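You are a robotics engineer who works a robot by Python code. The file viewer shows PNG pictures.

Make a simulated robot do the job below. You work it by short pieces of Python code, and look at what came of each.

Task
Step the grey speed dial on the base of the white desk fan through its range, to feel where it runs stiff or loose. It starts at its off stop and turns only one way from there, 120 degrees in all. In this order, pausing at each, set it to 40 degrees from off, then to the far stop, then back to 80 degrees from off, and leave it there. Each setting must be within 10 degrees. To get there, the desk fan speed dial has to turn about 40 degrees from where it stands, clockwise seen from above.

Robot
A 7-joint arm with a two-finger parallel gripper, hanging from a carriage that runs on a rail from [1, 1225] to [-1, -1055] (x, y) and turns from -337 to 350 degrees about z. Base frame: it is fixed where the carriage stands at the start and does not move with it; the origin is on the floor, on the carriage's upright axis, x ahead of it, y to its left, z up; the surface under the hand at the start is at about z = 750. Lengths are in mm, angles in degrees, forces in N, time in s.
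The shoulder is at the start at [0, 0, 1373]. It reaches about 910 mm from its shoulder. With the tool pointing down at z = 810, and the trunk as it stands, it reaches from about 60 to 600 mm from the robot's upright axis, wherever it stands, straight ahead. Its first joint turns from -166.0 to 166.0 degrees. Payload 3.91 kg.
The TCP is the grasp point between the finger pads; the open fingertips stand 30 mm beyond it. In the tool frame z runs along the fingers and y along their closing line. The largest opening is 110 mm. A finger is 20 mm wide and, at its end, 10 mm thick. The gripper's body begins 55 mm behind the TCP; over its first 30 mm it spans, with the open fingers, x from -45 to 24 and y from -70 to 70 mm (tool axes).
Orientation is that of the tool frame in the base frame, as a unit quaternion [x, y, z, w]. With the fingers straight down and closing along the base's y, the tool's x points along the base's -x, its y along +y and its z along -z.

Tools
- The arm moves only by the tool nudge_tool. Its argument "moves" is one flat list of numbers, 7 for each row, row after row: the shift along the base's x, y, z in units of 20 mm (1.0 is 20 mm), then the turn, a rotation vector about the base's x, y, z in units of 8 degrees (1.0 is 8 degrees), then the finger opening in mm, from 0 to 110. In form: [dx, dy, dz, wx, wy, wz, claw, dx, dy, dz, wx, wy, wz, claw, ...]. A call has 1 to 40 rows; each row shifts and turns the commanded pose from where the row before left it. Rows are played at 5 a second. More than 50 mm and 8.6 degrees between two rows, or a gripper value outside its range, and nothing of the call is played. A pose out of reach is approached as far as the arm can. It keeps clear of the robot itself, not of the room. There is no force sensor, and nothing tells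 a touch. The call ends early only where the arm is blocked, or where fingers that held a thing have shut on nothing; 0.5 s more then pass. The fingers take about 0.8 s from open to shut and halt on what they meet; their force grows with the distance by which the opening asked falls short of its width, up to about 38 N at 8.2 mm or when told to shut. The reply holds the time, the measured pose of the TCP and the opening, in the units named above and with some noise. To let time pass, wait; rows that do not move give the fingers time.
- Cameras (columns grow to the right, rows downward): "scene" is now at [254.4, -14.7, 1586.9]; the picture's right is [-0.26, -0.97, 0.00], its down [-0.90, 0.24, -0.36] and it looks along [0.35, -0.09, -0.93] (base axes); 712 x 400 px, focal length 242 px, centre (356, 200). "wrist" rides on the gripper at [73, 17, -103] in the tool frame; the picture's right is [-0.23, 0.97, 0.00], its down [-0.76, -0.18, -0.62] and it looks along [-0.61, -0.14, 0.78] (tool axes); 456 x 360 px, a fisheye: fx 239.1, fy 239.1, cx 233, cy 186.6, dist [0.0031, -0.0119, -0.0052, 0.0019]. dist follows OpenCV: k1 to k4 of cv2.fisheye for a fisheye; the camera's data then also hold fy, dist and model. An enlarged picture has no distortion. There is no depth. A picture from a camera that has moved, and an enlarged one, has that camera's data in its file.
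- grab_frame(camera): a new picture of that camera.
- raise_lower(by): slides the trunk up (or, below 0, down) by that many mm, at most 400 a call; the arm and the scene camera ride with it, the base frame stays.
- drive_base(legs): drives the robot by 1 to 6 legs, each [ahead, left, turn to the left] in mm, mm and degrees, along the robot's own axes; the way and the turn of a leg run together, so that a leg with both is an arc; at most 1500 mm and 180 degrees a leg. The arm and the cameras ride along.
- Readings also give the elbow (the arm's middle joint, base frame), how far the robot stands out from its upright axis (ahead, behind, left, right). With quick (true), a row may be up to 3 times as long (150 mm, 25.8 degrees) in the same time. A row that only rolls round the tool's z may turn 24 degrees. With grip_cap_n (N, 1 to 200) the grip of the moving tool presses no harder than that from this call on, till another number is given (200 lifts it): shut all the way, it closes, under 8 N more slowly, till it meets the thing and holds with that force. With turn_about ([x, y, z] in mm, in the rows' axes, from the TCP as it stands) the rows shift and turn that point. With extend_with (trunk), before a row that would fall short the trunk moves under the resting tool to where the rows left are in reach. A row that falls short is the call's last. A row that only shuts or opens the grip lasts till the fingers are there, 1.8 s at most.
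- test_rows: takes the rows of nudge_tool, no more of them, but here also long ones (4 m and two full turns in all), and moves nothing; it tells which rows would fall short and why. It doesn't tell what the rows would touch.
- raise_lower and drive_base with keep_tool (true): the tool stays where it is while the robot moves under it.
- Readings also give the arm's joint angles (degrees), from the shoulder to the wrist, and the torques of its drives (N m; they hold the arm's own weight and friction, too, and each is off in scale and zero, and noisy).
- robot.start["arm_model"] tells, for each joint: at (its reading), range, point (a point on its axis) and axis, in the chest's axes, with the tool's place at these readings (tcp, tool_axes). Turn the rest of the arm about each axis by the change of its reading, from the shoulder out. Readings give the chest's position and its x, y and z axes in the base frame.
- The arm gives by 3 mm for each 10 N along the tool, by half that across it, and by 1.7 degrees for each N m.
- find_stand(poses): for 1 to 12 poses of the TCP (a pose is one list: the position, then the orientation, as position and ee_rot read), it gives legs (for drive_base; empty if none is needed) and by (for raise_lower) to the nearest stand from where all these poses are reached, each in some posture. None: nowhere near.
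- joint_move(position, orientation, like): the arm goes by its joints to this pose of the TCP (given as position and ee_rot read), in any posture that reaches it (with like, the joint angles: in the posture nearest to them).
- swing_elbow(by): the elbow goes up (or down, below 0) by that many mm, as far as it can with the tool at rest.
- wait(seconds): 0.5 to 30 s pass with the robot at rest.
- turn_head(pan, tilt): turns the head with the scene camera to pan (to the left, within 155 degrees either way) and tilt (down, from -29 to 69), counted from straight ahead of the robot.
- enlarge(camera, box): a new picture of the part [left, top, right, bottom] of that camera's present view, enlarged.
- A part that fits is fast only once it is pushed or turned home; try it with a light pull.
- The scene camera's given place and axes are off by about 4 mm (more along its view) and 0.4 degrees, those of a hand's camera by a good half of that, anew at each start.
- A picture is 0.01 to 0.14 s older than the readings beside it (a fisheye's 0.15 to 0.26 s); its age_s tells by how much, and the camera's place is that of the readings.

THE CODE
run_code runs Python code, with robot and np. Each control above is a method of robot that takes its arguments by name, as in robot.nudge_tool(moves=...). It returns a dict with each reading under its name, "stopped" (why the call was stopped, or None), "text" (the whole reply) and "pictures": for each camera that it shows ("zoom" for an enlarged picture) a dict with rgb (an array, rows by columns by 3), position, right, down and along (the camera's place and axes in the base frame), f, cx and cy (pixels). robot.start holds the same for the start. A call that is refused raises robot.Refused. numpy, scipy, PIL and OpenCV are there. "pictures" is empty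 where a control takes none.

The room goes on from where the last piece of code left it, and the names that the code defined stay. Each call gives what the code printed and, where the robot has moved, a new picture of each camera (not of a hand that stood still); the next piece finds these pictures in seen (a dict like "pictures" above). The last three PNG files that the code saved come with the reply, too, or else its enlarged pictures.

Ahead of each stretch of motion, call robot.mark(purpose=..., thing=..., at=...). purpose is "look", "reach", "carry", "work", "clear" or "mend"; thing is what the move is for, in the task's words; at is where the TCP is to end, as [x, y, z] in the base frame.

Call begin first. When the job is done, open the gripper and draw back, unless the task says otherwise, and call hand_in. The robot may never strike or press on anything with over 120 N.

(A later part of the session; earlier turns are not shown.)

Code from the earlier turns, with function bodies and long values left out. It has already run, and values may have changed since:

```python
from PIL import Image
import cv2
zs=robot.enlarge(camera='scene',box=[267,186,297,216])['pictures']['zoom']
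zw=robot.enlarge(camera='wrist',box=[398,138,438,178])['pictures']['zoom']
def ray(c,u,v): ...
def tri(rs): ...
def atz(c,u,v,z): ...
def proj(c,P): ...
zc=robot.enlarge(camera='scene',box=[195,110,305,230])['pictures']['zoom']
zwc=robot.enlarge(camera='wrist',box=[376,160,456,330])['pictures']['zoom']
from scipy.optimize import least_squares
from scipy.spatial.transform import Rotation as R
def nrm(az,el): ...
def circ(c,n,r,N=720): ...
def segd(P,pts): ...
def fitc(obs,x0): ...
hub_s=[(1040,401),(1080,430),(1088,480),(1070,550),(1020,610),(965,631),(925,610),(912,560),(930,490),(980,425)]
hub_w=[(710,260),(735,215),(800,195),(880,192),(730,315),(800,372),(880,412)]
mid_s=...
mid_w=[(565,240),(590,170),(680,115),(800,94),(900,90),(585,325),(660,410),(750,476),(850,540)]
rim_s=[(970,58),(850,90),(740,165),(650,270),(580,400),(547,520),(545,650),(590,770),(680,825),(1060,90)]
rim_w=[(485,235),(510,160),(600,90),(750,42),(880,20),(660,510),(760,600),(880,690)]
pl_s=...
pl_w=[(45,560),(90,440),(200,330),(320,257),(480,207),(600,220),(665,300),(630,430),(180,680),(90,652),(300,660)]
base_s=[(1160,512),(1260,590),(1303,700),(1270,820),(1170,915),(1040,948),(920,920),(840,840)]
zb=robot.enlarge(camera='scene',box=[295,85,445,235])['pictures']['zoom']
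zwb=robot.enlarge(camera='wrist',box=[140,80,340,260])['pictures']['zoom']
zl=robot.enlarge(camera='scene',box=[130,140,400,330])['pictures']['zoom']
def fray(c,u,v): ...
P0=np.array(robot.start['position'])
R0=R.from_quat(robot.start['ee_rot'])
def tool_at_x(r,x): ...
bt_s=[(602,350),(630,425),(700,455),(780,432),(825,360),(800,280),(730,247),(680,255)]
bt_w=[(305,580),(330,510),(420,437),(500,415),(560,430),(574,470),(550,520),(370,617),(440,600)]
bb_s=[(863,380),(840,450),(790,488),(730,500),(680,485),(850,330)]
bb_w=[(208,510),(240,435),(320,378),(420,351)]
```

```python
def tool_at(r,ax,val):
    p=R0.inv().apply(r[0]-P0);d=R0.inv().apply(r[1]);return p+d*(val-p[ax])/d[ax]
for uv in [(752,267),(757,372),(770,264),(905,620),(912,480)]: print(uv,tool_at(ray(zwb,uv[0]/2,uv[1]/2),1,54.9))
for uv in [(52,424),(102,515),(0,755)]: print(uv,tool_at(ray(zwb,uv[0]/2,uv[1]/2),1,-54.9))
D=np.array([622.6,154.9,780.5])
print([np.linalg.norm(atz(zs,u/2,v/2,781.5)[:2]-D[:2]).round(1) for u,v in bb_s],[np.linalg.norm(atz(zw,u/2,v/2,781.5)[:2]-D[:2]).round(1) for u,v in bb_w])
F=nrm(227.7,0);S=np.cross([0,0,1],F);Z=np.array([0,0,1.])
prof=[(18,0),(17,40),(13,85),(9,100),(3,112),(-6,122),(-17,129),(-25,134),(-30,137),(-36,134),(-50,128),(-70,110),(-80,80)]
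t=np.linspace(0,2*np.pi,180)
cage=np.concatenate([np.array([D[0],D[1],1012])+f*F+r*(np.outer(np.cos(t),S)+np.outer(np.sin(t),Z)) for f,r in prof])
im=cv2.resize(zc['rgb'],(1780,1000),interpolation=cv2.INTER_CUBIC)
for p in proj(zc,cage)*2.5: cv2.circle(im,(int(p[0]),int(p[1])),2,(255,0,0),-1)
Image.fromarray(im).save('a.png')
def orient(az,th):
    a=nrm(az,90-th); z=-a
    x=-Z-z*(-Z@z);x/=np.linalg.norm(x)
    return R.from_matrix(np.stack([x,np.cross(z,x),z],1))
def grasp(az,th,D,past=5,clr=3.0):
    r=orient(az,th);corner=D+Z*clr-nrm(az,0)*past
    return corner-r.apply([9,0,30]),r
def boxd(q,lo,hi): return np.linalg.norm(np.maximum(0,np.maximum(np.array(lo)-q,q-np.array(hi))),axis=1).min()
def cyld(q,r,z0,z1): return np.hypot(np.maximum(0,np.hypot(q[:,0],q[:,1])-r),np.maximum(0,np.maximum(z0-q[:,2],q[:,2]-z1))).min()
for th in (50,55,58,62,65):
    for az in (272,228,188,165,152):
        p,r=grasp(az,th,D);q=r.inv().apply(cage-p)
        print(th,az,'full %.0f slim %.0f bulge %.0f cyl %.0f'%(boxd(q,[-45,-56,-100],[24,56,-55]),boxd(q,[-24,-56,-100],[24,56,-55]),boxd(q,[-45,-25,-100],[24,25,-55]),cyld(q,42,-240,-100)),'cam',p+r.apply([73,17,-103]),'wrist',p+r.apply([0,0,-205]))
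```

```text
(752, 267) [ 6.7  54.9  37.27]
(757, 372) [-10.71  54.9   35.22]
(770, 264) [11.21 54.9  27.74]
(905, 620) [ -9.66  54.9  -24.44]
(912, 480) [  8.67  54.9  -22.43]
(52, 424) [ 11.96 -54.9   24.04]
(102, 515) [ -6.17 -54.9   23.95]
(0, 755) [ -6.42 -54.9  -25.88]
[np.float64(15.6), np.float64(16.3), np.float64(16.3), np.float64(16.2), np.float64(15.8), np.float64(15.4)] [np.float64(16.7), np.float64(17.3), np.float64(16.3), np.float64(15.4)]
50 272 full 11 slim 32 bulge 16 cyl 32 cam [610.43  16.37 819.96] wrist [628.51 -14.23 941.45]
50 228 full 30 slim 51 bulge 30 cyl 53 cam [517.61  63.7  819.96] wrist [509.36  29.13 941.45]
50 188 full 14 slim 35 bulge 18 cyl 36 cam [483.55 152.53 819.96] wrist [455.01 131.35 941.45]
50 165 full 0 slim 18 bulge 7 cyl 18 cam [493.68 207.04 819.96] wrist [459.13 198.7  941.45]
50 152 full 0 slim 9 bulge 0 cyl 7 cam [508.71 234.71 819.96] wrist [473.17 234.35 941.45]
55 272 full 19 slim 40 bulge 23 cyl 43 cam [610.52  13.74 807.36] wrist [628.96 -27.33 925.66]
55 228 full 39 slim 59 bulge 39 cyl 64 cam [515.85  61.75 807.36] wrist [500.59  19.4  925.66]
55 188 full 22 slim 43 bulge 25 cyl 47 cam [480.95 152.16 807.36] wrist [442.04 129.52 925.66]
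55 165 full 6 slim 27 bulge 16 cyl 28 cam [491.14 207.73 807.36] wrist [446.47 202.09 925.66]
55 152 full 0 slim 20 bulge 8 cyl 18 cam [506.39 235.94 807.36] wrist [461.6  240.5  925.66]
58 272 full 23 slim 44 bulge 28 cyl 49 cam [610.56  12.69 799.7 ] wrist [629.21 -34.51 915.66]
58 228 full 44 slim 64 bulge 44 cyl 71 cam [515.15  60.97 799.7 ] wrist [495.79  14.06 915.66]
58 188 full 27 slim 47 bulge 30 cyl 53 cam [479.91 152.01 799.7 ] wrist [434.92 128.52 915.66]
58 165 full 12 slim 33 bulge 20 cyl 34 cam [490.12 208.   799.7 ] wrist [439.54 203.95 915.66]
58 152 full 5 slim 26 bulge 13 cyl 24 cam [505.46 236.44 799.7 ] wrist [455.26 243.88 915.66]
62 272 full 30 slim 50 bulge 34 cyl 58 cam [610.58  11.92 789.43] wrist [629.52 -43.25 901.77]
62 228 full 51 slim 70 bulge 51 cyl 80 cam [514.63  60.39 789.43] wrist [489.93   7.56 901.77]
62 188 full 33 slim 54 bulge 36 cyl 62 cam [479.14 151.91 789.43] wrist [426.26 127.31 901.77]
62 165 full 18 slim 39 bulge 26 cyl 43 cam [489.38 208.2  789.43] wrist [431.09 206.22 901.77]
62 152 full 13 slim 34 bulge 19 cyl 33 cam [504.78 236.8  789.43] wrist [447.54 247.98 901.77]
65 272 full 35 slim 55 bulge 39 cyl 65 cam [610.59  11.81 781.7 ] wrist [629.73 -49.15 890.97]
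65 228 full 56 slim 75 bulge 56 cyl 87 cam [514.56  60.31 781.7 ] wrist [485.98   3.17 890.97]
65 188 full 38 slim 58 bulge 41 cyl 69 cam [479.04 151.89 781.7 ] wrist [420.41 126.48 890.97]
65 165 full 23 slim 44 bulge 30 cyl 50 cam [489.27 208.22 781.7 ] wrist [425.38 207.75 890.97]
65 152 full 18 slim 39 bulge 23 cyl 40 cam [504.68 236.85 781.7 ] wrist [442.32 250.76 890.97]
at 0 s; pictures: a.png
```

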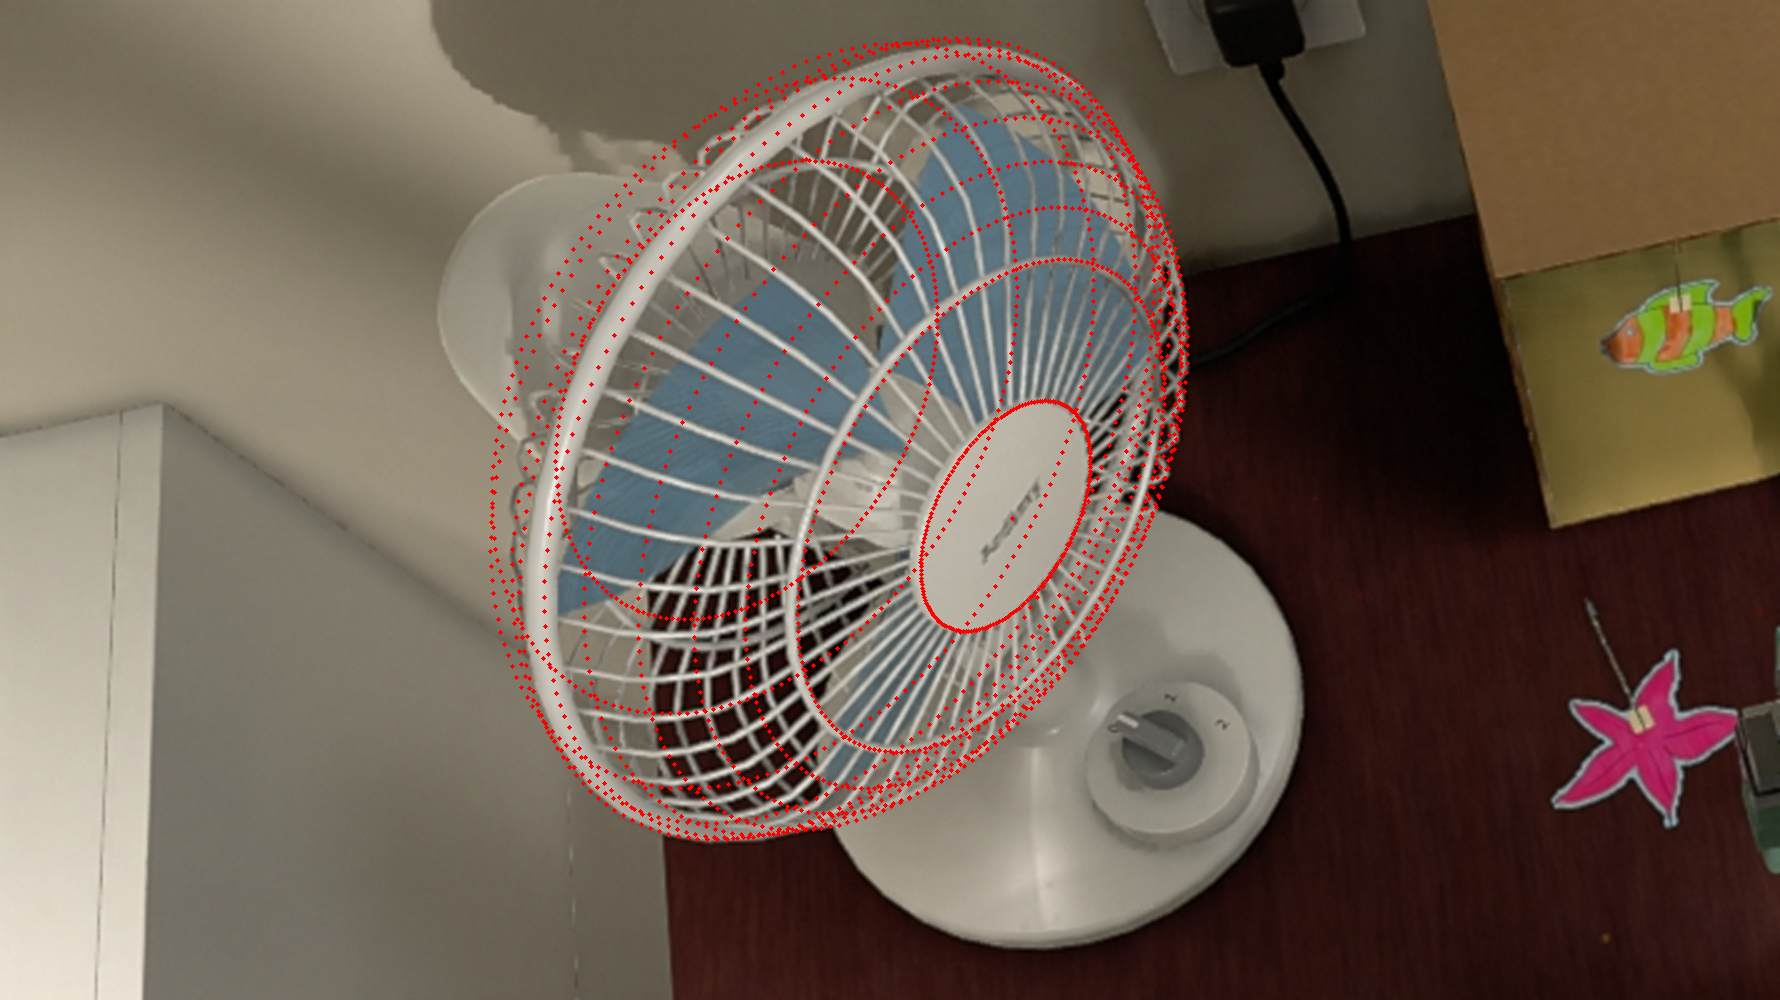

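```python
AM=robot.start['arm_model'];q0=np.array(AM['at']);PT=np.array(AM['point']);AX=np.array(AM['axis']);RG=np.array(AM['range'])
def fk(q,chest):
    Rm=np.eye(3);t=np.zeros(3);pts=[]
    for i in range(7):
        pts.append(Rm@PT[i]+t+chest)
        Ri=R.from_rotvec(AX[i]/np.linalg.norm(AX[i])*np.radians(q[i]-q0[i])).as_matrix()
        t=t+Rm@(PT[i]-Ri@PT[i]);Rm=Rm@Ri
    return Rm@np.array(AM['tcp'])+t+chest,R.from_matrix(Rm@np.array(AM['tool_axes']).T),pts
def ik(p,r,qs,chest):
    def f(q):
        a,b,_=fk(q,chest);return np.r_[a-p,(b*r.inv()).as_rotvec()*300,(q-qs)*0.02]
    s=least_squares(f,np.clip(qs,RG[:,0]+.01,RG[:,1]-.01),bounds=(RG[:,0],RG[:,1]));return s.x,np.linalg.norm(s.fun[:6])
TH=61;AZ0=272
G,RG0=grasp(AZ0,TH,D)
PRE=G-RG0.apply([0,0,45])
rv=(RG0*R0.inv()).as_rotvec();print(np.degrees(rv),G,PRE)
def way(s): return P0+(PRE-P0)*s+Z*15*np.sin(np.pi*s),R.from_rotvec(rv*s)*R0
obst=np.concatenate([np.linspace([557,-153,850],[600,-138,908],10),np.linspace([516,-130,850],[508,-100,892],10),np.array([516,-168,852])+42*np.stack([np.cos(t),np.sin(t),0*t],1)])
boxp=np.concatenate([np.linspace([702,-29,750],[702,-29,950],40),np.linspace([702,-29,950],[702,-330,950],60)])
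def clear(p,r,pts,op):
    q=r.inv().apply(pts-p)
    return min(boxd(q,[-45,-max(56,op/2+15),-100],[24,max(56,op/2+15),-55]),cyld(q,45,-250,-100),boxd(q,[-12,-op/2-15,-55],[12,op/2+15,30]),boxd(q,[24,-15,-140],[105,50,-85]))
q=q0.copy()
for s in np.linspace(0,1,11):
    p,r=way(s);ch=np.array([0,0,1373 if s<0.65 else 1173.]);q,e=ik(p,r,q,ch);op=max(48,110-150*s)
    print('%.1f'%s,p,q.round(0),round(e,1),'elbow',fk(q,ch)[2][3].round(0),'clr',[round(clear(p,r,o,op)) for o in (cage,obst,boxp)])
for az in range(272,151,-20):
    p,r=grasp(az,TH,D);q,e=ik(p,r,q,ch)
    print(az,q.round(0),round(e,1),'elbow',fk(q,ch)[2][3].round(0),'clr',[round(clear(p,r,o,32)) for o in (cage,obst,boxp)])
def rows(poses,ops):
    m=[]
    for (a,ra),(b,rb),o in zip(poses[:-1],poses[1:],ops):
        m+=list((b-a)/20)+list(np.degrees((rb*ra.inv()).as_rotvec())/8)+[o]
    return [float(x) for x in m]
ss=np.linspace(0,1,21)
print(robot.test_rows(moves=rows([way(s) for s in ss],[60]*20))['text'])
print('desk front',atz(robot.start['pictures']['scene'],233,388,750))
```

```text
[ 48.61 -46.78  82.43] [623.19 138.03 805.92] [624.56  98.7  827.73]
0.0 [ 469.2 -133.5  965.8] [  -6.   23.   28.   95.  -12. -115.  -25.] 0.0 elbow [ 170.   -0. 1058.] clr [219, 51, 201]
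0.1 [ 484.74 -110.28  956.63] [  -7.   22.   29.   94.   -5. -112.  -30.] 0.0 elbow [ 166.    2. 1056.] clr [205, 37, 178]
0.2 [500.27 -87.06 947.  ] [  -8.   22.   29.   92.    2. -108.  -36.] 0.0 elbow [ 164.    3. 1055.] clr [192, 22, 159]
0.3 [515.81 -63.84 936.51] [  -8.   22.   30.   89.    9. -104.  -43.] 0.0 elbow [ 165.    4. 1056.] clr [176, 21, 138]
0.4 [531.35 -40.62 924.84] [  -8.   23.   30.   84.   15. -101.  -51.] 0.0 elbow [ 171.    5. 1059.] clr [163, 47, 118]
0.5 [546.88 -17.4  911.77] [ -7.  25.  30.  77.  21. -97. -60.] 0.0 elbow [ 181.    4. 1064.] clr [141, 55, 98]
0.6 [562.42   5.82 897.23] [ -6.  28.  30.  68.  26. -94. -70.] 0.0 elbow [ 197.    2. 1074.] clr [121, 15, 80]
0.7 [577.95  29.04 881.29] [  -7.   37.   28.   83.   32. -115.  -63.] 0.0 elbow [242.  11. 910.] clr [99, 0, 68]
0.8 [593.49  52.26 864.16] [  -6.   39.   28.   73.   36. -112.  -73.] 0.0 elbow [251.  10. 919.] clr [79, 3, 57]
0.9 [609.03  75.48 846.17] [  -5.   43.   27.   61.   39. -108.  -85.] 0.0 elbow [268.   6. 936.] clr [57, 23, 45]
1.0 [624.56  98.7  827.73] [  -2.   50.   26.   41.   40. -104. -100.] 0.0 elbow [295.  -6. 971.] clr [41, 10, 25]
272 [  -5.   49.   26.   39.   40.  -99. -100.] 0.0 elbow [292.  10. 967.] clr [28, 41, 28]
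252 [-15.  34.  32.  68.  43. -90. -82.] 0.0 elbow [223.  41. 897.] clr [40, 25, 84]
232 [-25.  23.  35.  84.  40. -74. -64.] 0.0 elbow [163.  53. 859.] clr [49, 40, 120]
212 [-35.  16.  36.  94.  26. -57. -40.] 0.0 elbow [116.  56. 839.] clr [45, 113, 143]
192 [-47.  14.  38.  97.  -3. -47.  -7.] 0.0 elbow [ 95.  68. 835.] clr [34, 181, 163]
172 [-55.  18.  40.  93. -36. -50.  27.] 0.0 elbow [ 98.  99. 843.] clr [20, 212, 166]
152 [-56.  26.  39.  82. -62. -60.  53.] 0.0 elbow [123. 139. 867.] clr [11, 232, 170]
would fall short: row 17, 18, 19, 20 (row 17: the arm is stretched; short by 7.0 mm and 2.0 degrees; the last pose is in reach with the trunk moved by -150.0 mm; with extend_with the robot looks for a place from which the rows are in reach)
desk front [104.69 389.07 750.  ]
at 0 s; pictures: scene, wrist
```

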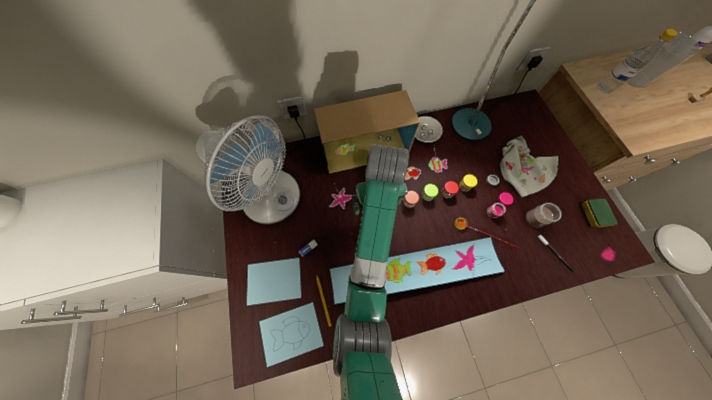

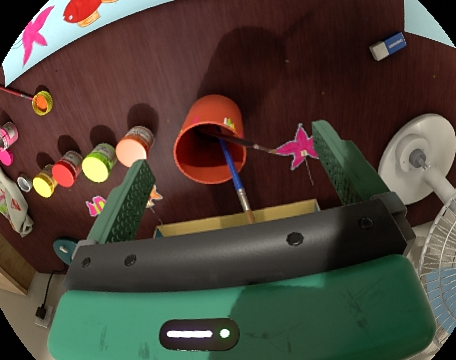

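```python
PRE=G-RG0.apply([0,0,28])+Z*15
def way(s):
    d=PRE-P0
    return P0+np.array([d[0]*s**1.1,d[1]*(1-(1-s)**1.8),d[2]*s**1.8]),R.from_rotvec(rv*s)*R0
q=q0.copy()
for s in np.linspace(0,1,21):
    p,r=way(s);ch=np.array([0,0,1373 if s<0.76 else 1193.]);q,e=ik(p,r,q,ch);op=max(50,110-150*s)
    print('%.2f'%s,p,q.round(0),round(e,1),'elbow',fk(q,ch)[2][3].round(0),'clr',[round(clear(p,r,o,op)) for o in (cage,obst,boxp)])
    if abs(s-.75)<.01:
        for zz in (1330,1290,1240,1193):
            q,e=ik(p,r,q,np.array([0,0,zz]));print('   ',zz,q.round(0),round(e,1))
for az in range(272,151,-20):
    p,r=grasp(az,TH,D);q,e=ik(p,r,q,ch)
    print(az,q.round(0),round(e,1),'elbow',fk(q,ch)[2][3].round(0))
ss=np.linspace(0,1,21)
print(robot.test_rows(moves=rows([way(s) for s in ss],[60]*20))['text'])
```

```text
0.00 [ 469.2 -133.5  965.8] [  -6.   23.   28.   95.  -12. -115.  -25.] 0.0 elbow [ 170.   -0. 1058.] clr [219, 51, 201]
0.05 [ 474.94 -111.71  965.2 ] [  -8.   22.   28.   96.   -8. -114.  -26.] 0.0 elbow [ 164.    4. 1056.] clr [205, 49, 193]
0.10 [481.5  -90.82 963.72] [  -9.   21.   28.   97.   -4. -113.  -28.] 0.0 elbow [ 160.    8. 1054.] clr [192, 43, 184]
0.15 [488.41 -70.84 961.48] [ -10.   21.   28.   97.   -0. -112.  -29.] 0.0 elbow [ 157.   11. 1052.] clr [180, 37, 175]
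0.20 [495.56 -51.77 958.55] [ -12.   20.   28.   96.    3. -110.  -31.] 0.0 elbow [ 155.   14. 1051.] clr [169, 28, 167]
0.25 [502.9  -33.64 954.97] [ -12.   20.   28.   95.    7. -108.  -33.] 0.0 elbow [ 154.   16. 1050.] clr [156, 33, 158]
0.30 [510.38 -16.45 950.76] [ -13.   20.   28.   94.   10. -106.  -36.] 0.0 elbow [ 153.   17. 1050.] clr [144, 53, 148]
0.35 [517.99  -0.21 945.96] [ -14.   20.   28.   92.   13. -103.  -39.] 0.0 elbow [ 154.   19. 1051.] clr [134, 73, 138]
0.40 [525.71  15.05 940.56] [ -14.   21.   28.   90.   16. -101.  -43.] 0.0 elbow [ 156.   20. 1052.] clr [124, 87, 128]
0.45 [533.53  29.33 934.61] [-14.  21.  28.  87.  19. -99. -47.] 0.0 elbow [ 159.   21. 1054.] clr [111, 90, 119]
0.50 [541.44  42.61 928.09] [-14.  22.  28.  84.  22. -97. -51.] 0.0 elbow [ 164.   22. 1056.] clr [99, 77, 112]
0.55 [549.42  54.87 921.03] [-13.  23.  28.  80.  25. -95. -57.] 0.0 elbow [ 171.   23. 1060.] clr [87, 62, 107]
0.60 [557.48  66.08 913.44] [-13.  25.  28.  75.  28. -93. -62.] 0.0 elbow [ 180.   23. 1065.] clr [74, 52, 105]
0.65 [565.6   76.22 905.33] [-12.  27.  28.  70.  30. -92. -68.] 0.0 elbow [ 190.   22. 1071.] clr [62, 43, 102]
0.70 [573.79  85.27 896.7 ] [-10.  30.  28.  63.  32. -90. -75.] 0.0 elbow [ 204.   20. 1080.] clr [51, 37, 95]
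0.75 [582.04  93.19 887.56] [ -9.  33.  27.  55.  33. -89. -83.] 0.0 elbow [ 220.   15. 1092.] clr [44, 36, 87]
    1330 [-10.  32.  27.  64.  34. -94. -77.] 0.0
    1290 [-11.  32.  27.  70.  34. -99. -73.] 0.0
    1240 [ -12.   33.   27.   77.   35. -105.  -68.] 0.0
    1193 [ -12.   36.   27.   81.   35. -110.  -63.] 0.0
0.80 [590.34  99.93 877.93] [ -11.   37.   27.   76.   37. -108.  -69.] 0.0 elbow [240.  30. 930.] clr [36, 40, 79]
0.85 [598.7  105.44 867.79] [ -10.   39.   27.   69.   39. -107.  -76.] 0.0 elbow [249.  26. 938.] clr [29, 48, 69]
0.90 [607.1  109.64 857.17] [  -8.   42.   26.   62.   40. -105.  -83.] 0.0 elbow [261.  20. 949.] clr [24, 51, 58]
0.95 [615.55 112.44 846.07] [  -6.   45.   26.   52.   41. -104.  -91.] 0.0 elbow [275.  12. 965.] clr [23, 34, 43]
1.00 [624.04 113.56 834.49] [  -3.   50.   25.   39.   41. -101. -100.] 0.0 elbow [294.  -2. 990.] clr [25, 21, 26]
272 [  -3.   51.   24.   32.   41.  -96. -104.] 0.0 elbow [297.   2. 994.]
252 [-14.  34.  31.  64.  44. -88. -84.] 0.0 elbow [222.  37. 915.]
232 [-24.  23.  33.  82.  42. -71. -66.] 0.0 elbow [160.  49. 877.]
212 [-34.  15.  34.  92.  28. -54. -41.] 0.0 elbow [113.  52. 858.]
192 [-46.  13.  37.  94.  -3. -44.  -6.] 0.0 elbow [ 92.  64. 853.]
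172 [-55.  17.  40.  90. -37. -47.  29.] 0.0 elbow [ 96.  94. 862.]
152 [-55.  26.  38.  79. -63. -58.  56.] 0.0 elbow [122. 135. 885.]
would fall short: row 18, 19, 20 (row 18: the arm is stretched; short by 11.0 mm and 4.0 degrees; the last pose is in reach with the trunk moved by -150.0 mm; with extend_with the robot looks for a place from which the rows are in reach)
at 0 s; pictures: scene, wrist
```

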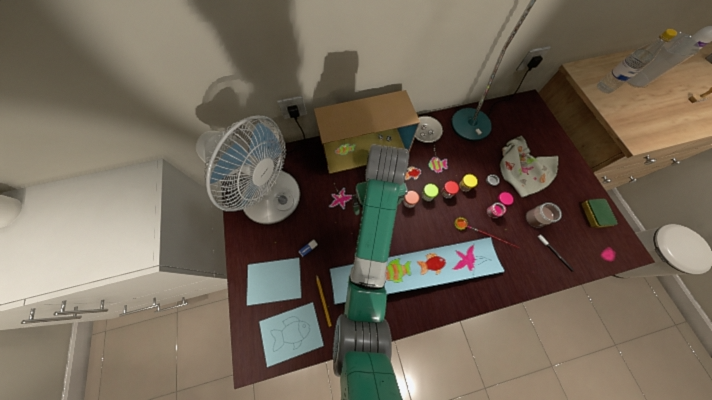

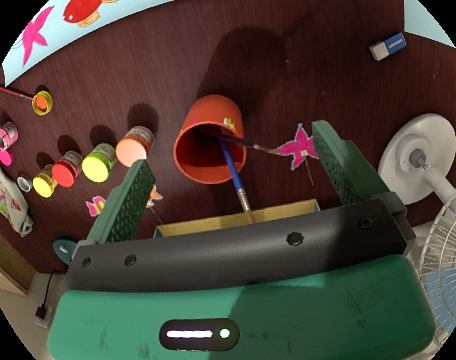

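```python
def ease(n,k=2):
    w=np.minimum(1,np.minimum(np.arange(1,n+1),np.arange(n,0,-1))/(k+1));return np.r_[0,np.cumsum(w)/w.sum()]
ss=0.75*ease(13)
robot.mark(purpose='reach',thing='desk fan speed dial',at=[float(x) for x in G])
r1=robot.nudge_tool(moves=rows([way(s) for s in ss],[max(50,110-150*s) for s in ss[1:]]))
print(r1['text'],way(.75)[0],way(.75)[1].as_quat())
def fproj(c,P):
    q=np.asarray(P)-c['position'];x,y,z=q@c['right'],q@c['down'],q@c['along']
    rr=np.hypot(x,y);th=np.arctan2(rr,z);k=c['dist'];td=th*(1+k[0]*th**2+k[1]*th**4+k[2]*th**6+k[3]*th**8)
    return np.stack([c['cx']+c['f']*td*x/rr,c['cy']+c['fy']*td*y/rr],-1)
def zoom(cam,P,h):
    c=robot.grab_frame(camera=cam)['pictures'][cam]
    u,v=(fproj if cam=='wrist' else proj)(c,P)
    H,W=c['rgb'].shape[:2]
    return robot.enlarge(camera=cam,box=[max(0,int(u-h)),max(0,int(v-h)),min(W,int(u+h)),min(H,int(v+h))])['pictures']['zoom']
def save(c,n,s=2): Image.fromarray(c['rgb']).resize((c['rgb'].shape[1]*s,c['rgb'].shape[0]*s),Image.BICUBIC).save(n)
w1=zoom('wrist',D+Z*10,55);save(w1,'a.png')
s1=zoom('scene',np.array(r1['position'])+[0,-50,50],70);save(s1,'b.png')
```

```text
time: 3.1
position: [581.9, 94.6, 886.9]
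ee_rot: [-0.498, 0.766, 0.292, 0.282]
opening: 49.9
joint angles: [-7.0, 32.2, 24.1, 55.1, 35.4, -88.0, -81.8]
joint torques: [-0.4, 19.24, -0.96, 7.89, 0.73, -0.17, 0.03]
elbow: [217.4, 12.2, 1089.3]
joints allow a turn about the tool's z of: [290.0, -90.0]
trunk travel left (down, up): [-295.0, 285.0]
robot x, y, heading: [0.7, 2.1, 0.1]
stands out: [634.0, 94.0, 133.0, 118.0]
chest position: [0.0, 0.5, 1373.0]
chest axes: [[1.0, 0.0, 0.0], [0.0, 1.0, 0.0], [0.0, 0.0, 1.0]]
head pan, tilt: [-15.1, 68.8] [582.04  93.19 887.56] [-0.5   0.77  0.29  0.28]
at 3 s; pictures: scene, wrist, a.png, b.png
```

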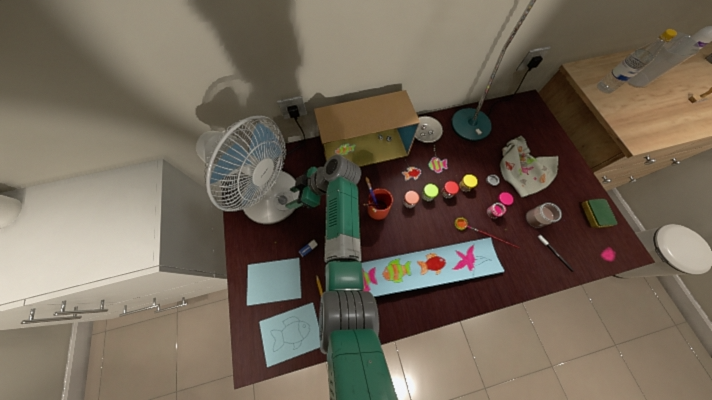

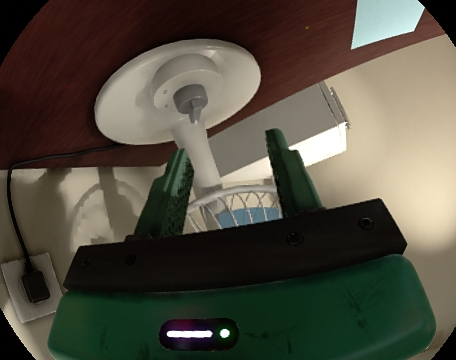

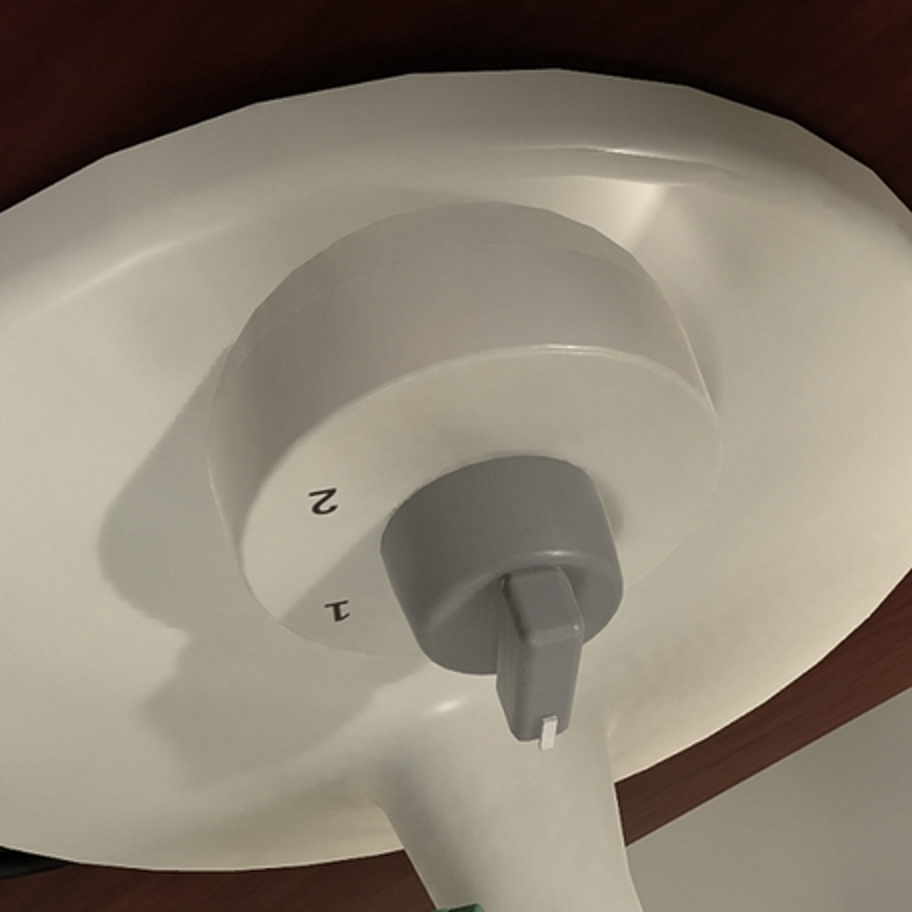

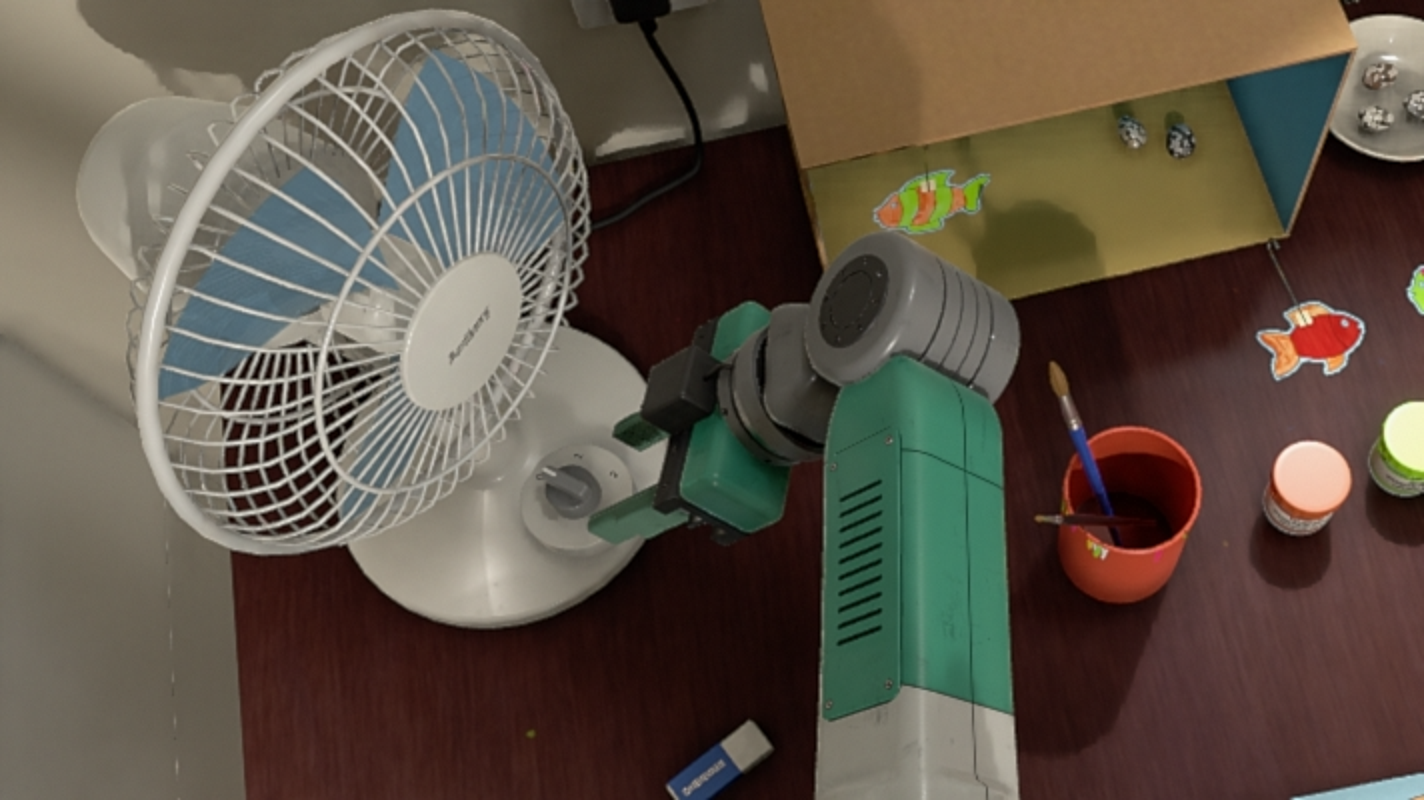

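```python
robot.mark(purpose='reach',thing='desk fan speed dial',at=[float(x) for x in G])
r2=robot.raise_lower(by=-195,keep_tool=True)
print(r2['text'])
w2=zoom('wrist',D+Z*10,40);save(w2,'a.png')
s2=zoom('scene',np.array(r2['position'])+[0,-20,0],45);save(s2,'b.png')
f2=robot.enlarge(camera='wrist',box=[150,100,310,260])['pictures']['zoom'];save(f2,'c.png')
print(w1['position'],w2['position'],f2['position'],s2['position'])
print('brush',tri([ray(s1,1035/2,519/2),ray(zwb,596/2,402/2)]),tri([ray(s1,1077/2,428/2),ray(zwb,448/2,550/2)]))
```

```text
time: 6.8
position: [582.0, 94.6, 886.7]
ee_rot: [-0.497, 0.766, 0.293, 0.283]
opening: 49.9
joint angles: [-11.4, 36.3, 25.9, 82.5, 35.6, -110.8, -61.5]
joint torques: [0.5, 19.98, -1.96, 7.22, 0.67, 0.3, 0.06]
elbow: [238.3, 34.6, 915.6]
trunk travel left (down, up): [-100.0, 480.0]
robot x, y, heading: [0.7, 2.1, 0.1]
stands out: [634.0, 94.0, 133.0, 114.0]
chest position: [-1.1, -0.6, 1178.4]
chest axes: [[1.0, 0.0, 0.0], [0.0, 1.0, 0.0], [0.0, 0.0, 1.0]]
head pan, tilt: [-15.1, 68.8]
[525.1 -17.6 905.3] [525.  -17.5 905.3] [525.  -17.5 905.3] [ 254.4  -14.7 1392.2]
brush (array([ 487.38, -102.06,  915.15]), [2.18, 2.18]) (array([ 542.66, -141.96,  883.53]), [0.43, 0.43])
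at 7 s; pictures: scene, wrist, a.png, b.png, c.png
```

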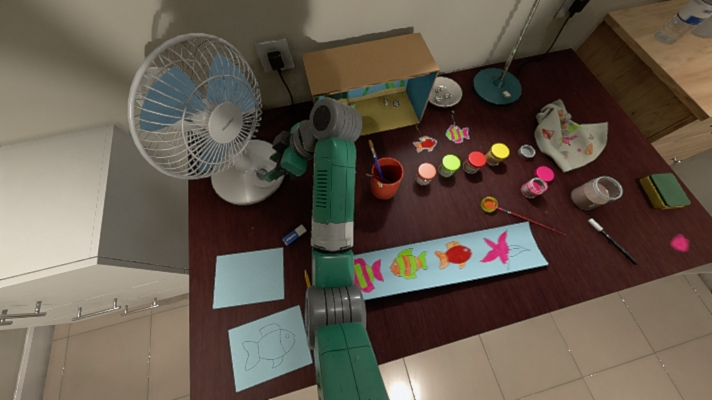

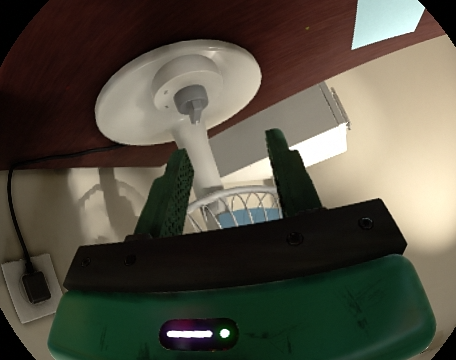

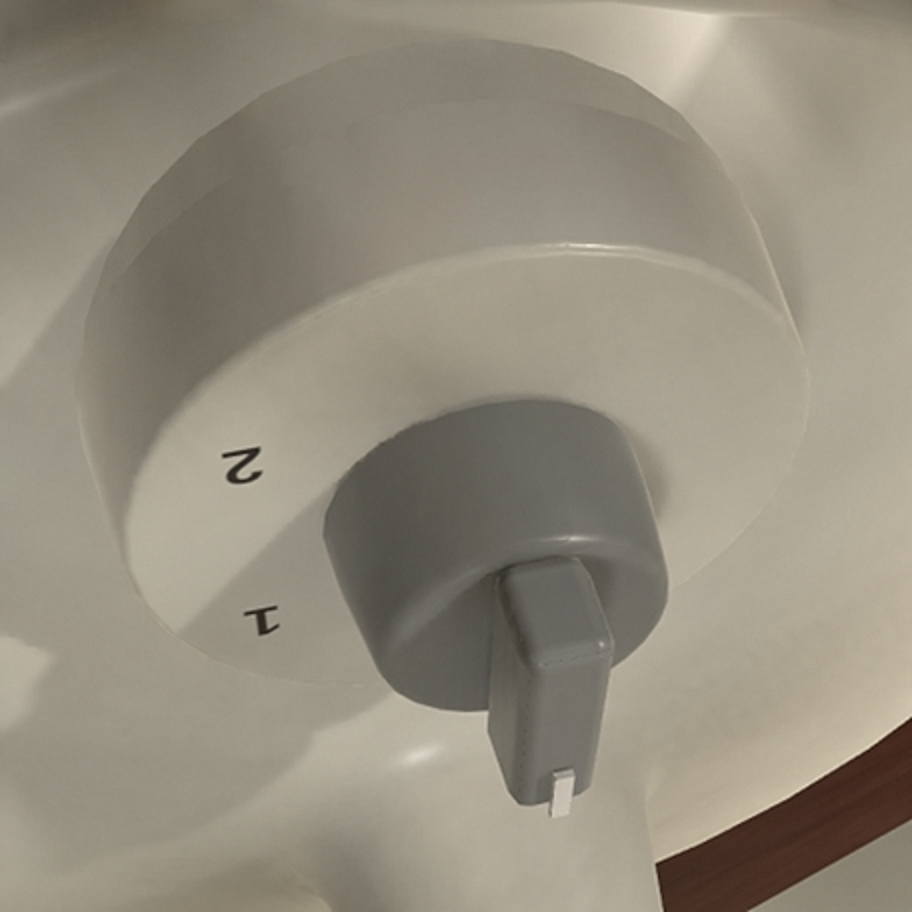

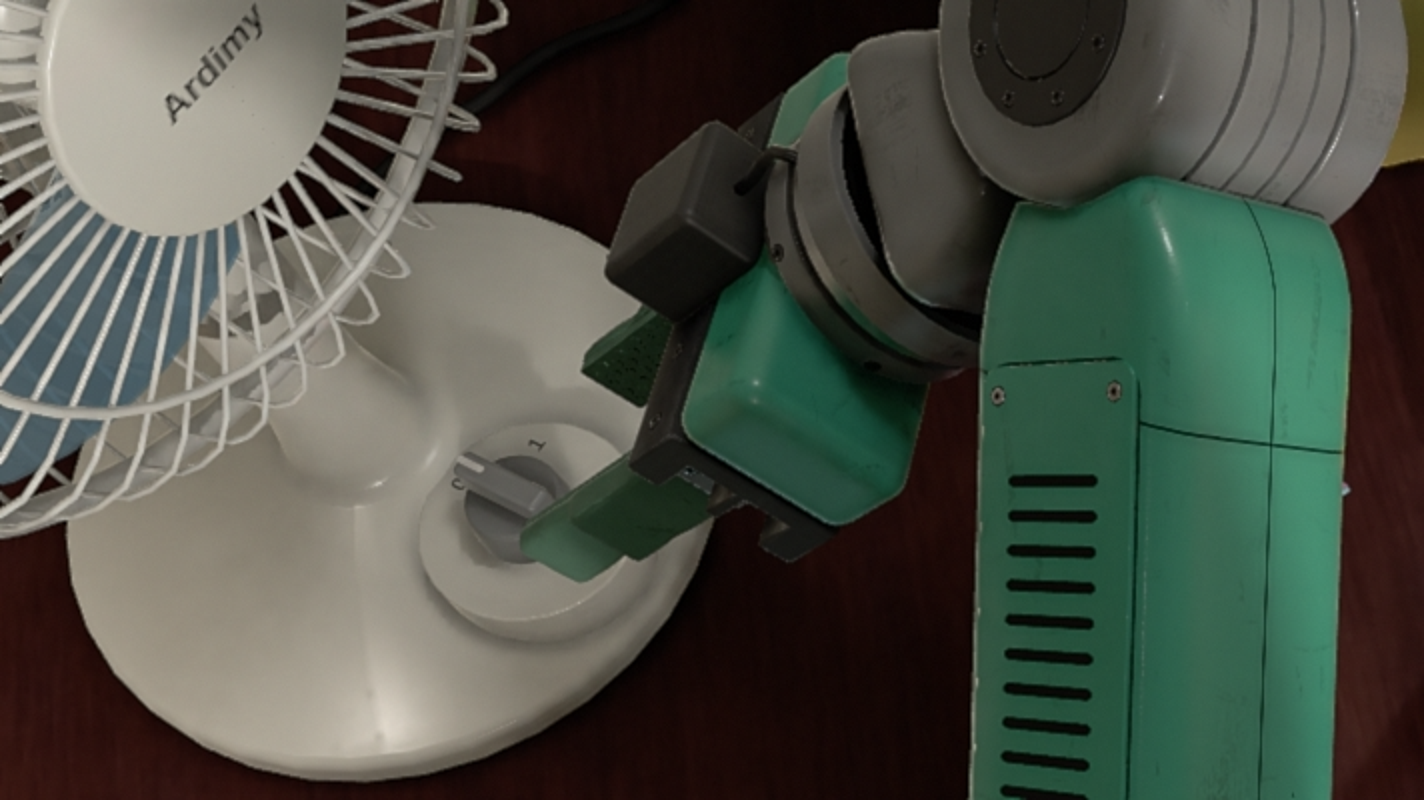

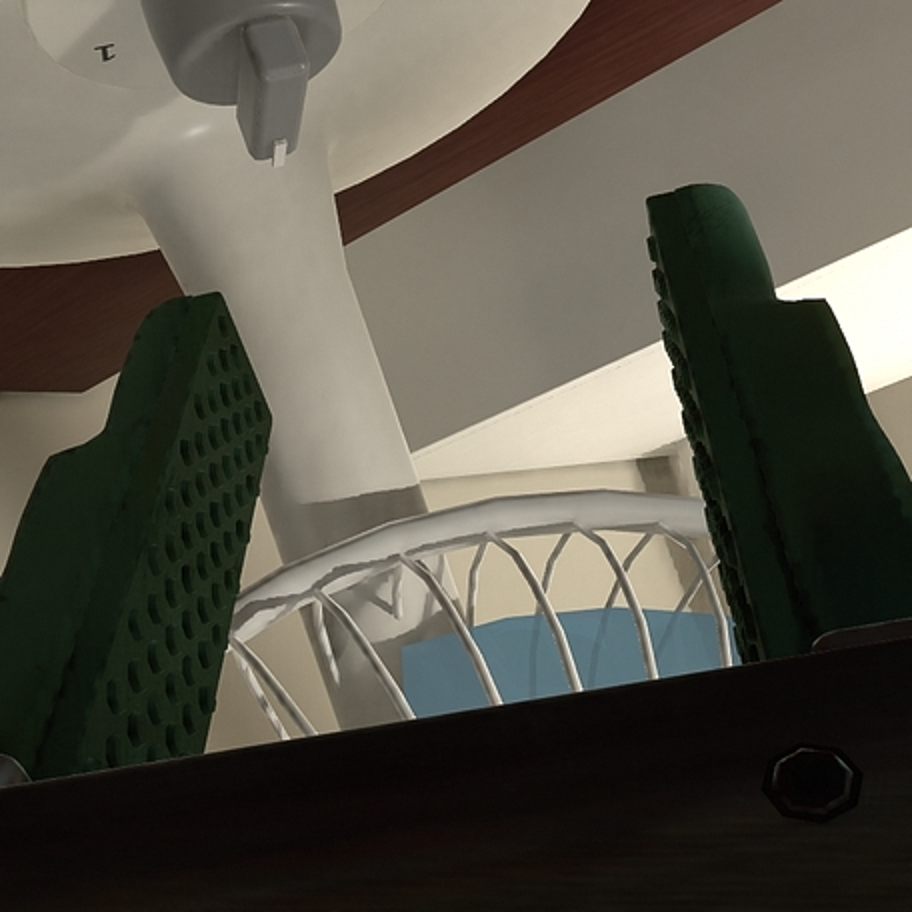

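```python
def pose(r): return np.array(r['position']),R.from_quat(r['ee_rot'])
p2=pose(r2)
obs=[(zs,None,{'2':(924,291),'1':(758,207),'mr':(645,295),'mf':(593,266)}),
     (zw,(P0,R0),{'2':(118,552),'1':(237,633),'mr':(545,593),'mf':(586,620)}),
     (w2,p2,{'2':(242,466),'1':(263,621),'mr':(564,778),'mf':(561,815)}),
     (s2,None,{'1':(536,444),'mr':(483,470),'mf':(459,459)})]
fobs=[(zwb,(P0,R0),109.7,1,1,(752,267)),(zwb,(P0,R0),109.7,1,-1,(52,424)),(zwb,(P0,R0),109.7,-1,1,(757,372)),(zwb,(P0,R0),109.7,-1,-1,(102,515)),
      (f2,p2,49.9,1,1,(646,198)),(f2,p2,49.9,1,-1,(219,292)),(f2,p2,49.9,-1,-1,(271,417))]
pl_w2=[(124,540),(150,455),(230,362),(330,298),(450,257),(580,245),(700,262),(780,310),(808,380),(790,465),(720,555),(140,600),(200,655),(300,684)]
cobs=[(zs,None,pl_s),(zw,(P0,R0),pl_w),(w2,p2,pl_w2)]
sil=[(w2,p2,[(335,570),(355,622),(640,470),(655,520)])]
names=['2','1','mr','mf']
def adj(c,ps,x):
    c=dict(c)
    if ps is None: tt=x[6:9];rr=R.from_rotvec(np.radians(x[9:12]))
    else: tt=ps[1].apply(x[:3]);rr=R.from_rotvec(ps[1].apply(np.radians(x[3:6])))
    c['position']=c['position']+tt
    for k in ('right','down','along'): c[k]=rr.apply(c[k])
    return c
def rr_(c,uv,P):
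    p,d=ray(c,uv[0]/2,uv[1]/2);return np.cross(P-p,d)
def res(x):
    o=[x[:3]/2.0,x[3:6]/.25,x[6:9]/3.5,x[9:12]/.4,[(x[24]-9.5)/1,(x[25]-30)/.7,(x[26]-.5)/1]]
    for c,ps,dd in obs:
        c=adj(c,ps,x)
        for k,uv in dd.items():
            i=12+3*names.index(k);o.append(rr_(c,uv,x[i:i+3])/.4)
    for c,ps,op,sx,sy,uv in fobs:
        o.append(rr_(adj(c,ps,x),uv,ps[0]+ps[1].apply([sx*x[24],sy*(op/2+x[26]),x[25]]))/.3)
    o.append(rr_(adj(s2,None,x),(582,371),p2[0]+p2[1].apply([-x[24],-(24.95+x[26]),x[25]]))/.7)
    for c,ps,pp in cobs:
        c=adj(c,ps,x);o.append([(np.linalg.norm(atz(c,u/2,v/2,x[29])[:2]-x[27:29])-x[30])/.8 for u,v in pp])
    for c,ps,pp in sil:
        c=adj(c,ps,x)
        for u,v in pp:
            p,d=ray(c,u/2,v/2);n=np.cross(d,Z);n/=np.linalg.norm(n);o.append([(abs((x[27:30]-p)@n)-x[31])/.3])
    return np.concatenate(o)
x0=np.r_[np.zeros(12),630.7,129.4,781.3,648.6,149,781.4,627.3,159.9,807.7,632.6,165.7,808.3,9.5,30,.5,D,34.7,15.5]
sol=least_squares(res,x0);X=sol.x;sd=np.sqrt(np.diag(np.linalg.inv(sol.jac.T@sol.jac)))
print(X[:12],X[12:24].reshape(4,3),X[24:],sd[24:],np.sqrt(np.mean(sol.fun**2)),sep='\n')
print('az',[np.degrees(np.arctan2(*(X[12+3*i:14+3*i]-X[27:29])[::-1])).round(1) for i in range(4)])
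```

```text
[ 0.28  0.86 -1.54 -0.74  0.14  0.23  0.39  1.32 -1.65  0.06 -0.12 -0.07]
[[628.33 129.76 789.18]
 [646.27 149.54 789.08]
 [624.88 159.54 815.53]
 [630.34 165.74 815.75]]
[  9.15  29.59   1.06 620.55 154.87 788.25  34.46  15.5 ]
[0.13 0.64 0.23 0.59 1.1  0.96 0.2  0.19]
0.7755979408397613
az [np.float64(-72.8), np.float64(-11.7), np.float64(47.2), np.float64(48.0)]
at 7 s; pictures: none, as the robot has not moved
```

```python
print(sol.fun.round(1))
D1=np.array([620.8,154.9,787.])
G1,_=grasp(AZ0,TH,D1)
PRE1=G1-RG0.apply([0,0,24])+Z*6
e=ease(7);ps=[(way(.75+.25*s)[0]+(PRE1-PRE)*s,way(.75+.25*s)[1]) for s in e]
print([[round(clear(p,r,o,50)) for o in (cage,obst,boxp)] for p,r in ps])
mv=rows(ps,[50]*7)
tx=robot.test_rows(moves=mv)['text'];print(tx)
if 'would fall short' not in tx:
    robot.mark(purpose='reach',thing='desk fan speed dial',at=[float(x) for x in G1])
    r3=robot.nudge_tool(moves=mv);print(r3['text'],PRE1,RG0.as_quat())
    p3=pose(r3)
    w3=zoom('wrist',D1+Z*15,65);save(w3,'a.png')
    s3=zoom('scene',D1+Z*15,16);save(s3,'b.png')
    s3b=zoom('scene',p3[0]+[0,-60,50],75);save(s3b,'c.png')
```

```text
[ 0.1  0.4 -0.8 -2.9  0.6  0.9  0.1  0.4 -0.5  0.2 -0.3 -0.2 -0.4 -0.6
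  0.6  0.1  0.1  0.1 -0.6  0.1 -0.3  0.7  0.1  0.4 -0.1 -0.3 -0.1 -0.3
  0.1 -0.1 -0.3  0.  -0.2 -0.1 -0.4 -0.5  0.  -0.3 -0.3  0.3 -0.2 -0.
  0.   0.3  0.5  0.2 -0.1  0.  -0.   0.2  0.3  0.6 -0.6  0.2 -0.5  0.5
 -0.2  0.1  0.4  0.2 -0.7  2.5  0.4 -0.3  2.  -1.3  0.6  3.5  1.3 -0.6
  0.1 -0.4  2.1 -0.9 -1.1  1.9 -1.2  0.3  3.  -1.8  0.7 -0.3 -0.8 -0.4
  0.3 -0.9  0.  -0.1  1.   0.5 -0.1 -0.6 -0.3  0.2  0.3  0.4  0.   0.4
 -0.1 -0.3  0.1  0.2  0.4  0.7  0.1 -0.2 -0.8 -0.4 -0.6 -0.1  0.4  0.3
 -0.3 -0.1  0.1 -0.4 -0.4  0.3 -0.2  0.   0.   0.5 -0.2  0.4 -0.6]
[[44, 36, 87], [42, 37, 85], [36, 40, 80], [28, 50, 70], [23, 50, 59], [23, 32, 45], [24, 23, 34], [25, 21, 27]]
every row is in reach
time: 8.6
position: [622.2, 116.9, 830.1]
ee_rot: [0.621, -0.596, -0.366, -0.354]
opening: 49.9
joint angles: [-3.1, 48.7, 23.1, 42.8, 43.1, -102.3, -98.1]
joint torques: [0.27, 23.28, -1.09, 7.63, 1.02, -0.07, 0.07]
elbow: [289.5, 1.1, 970.7]
joints allow a turn about the tool's z of: [290.0, -80.0]
trunk travel left (down, up): [-100.0, 480.0]
robot x, y, heading: [0.7, 2.1, 0.1]
stands out: [682.0, 94.0, 150.0, 118.0]
chest position: [-0.9, -0.6, 1178.4]
chest axes: [[1.0, 0.0, 0.0002], [0.0, 1.0, 0.0], [-0.0002, 0.0, 1.0]]
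head pan, tilt: [-15.1, 68.8] [622.12 117.06 830.05] [ 0.62 -0.6  -0.37 -0.35]
at 9 s; pictures: scene, wrist, a.png, b.png, c.png
```

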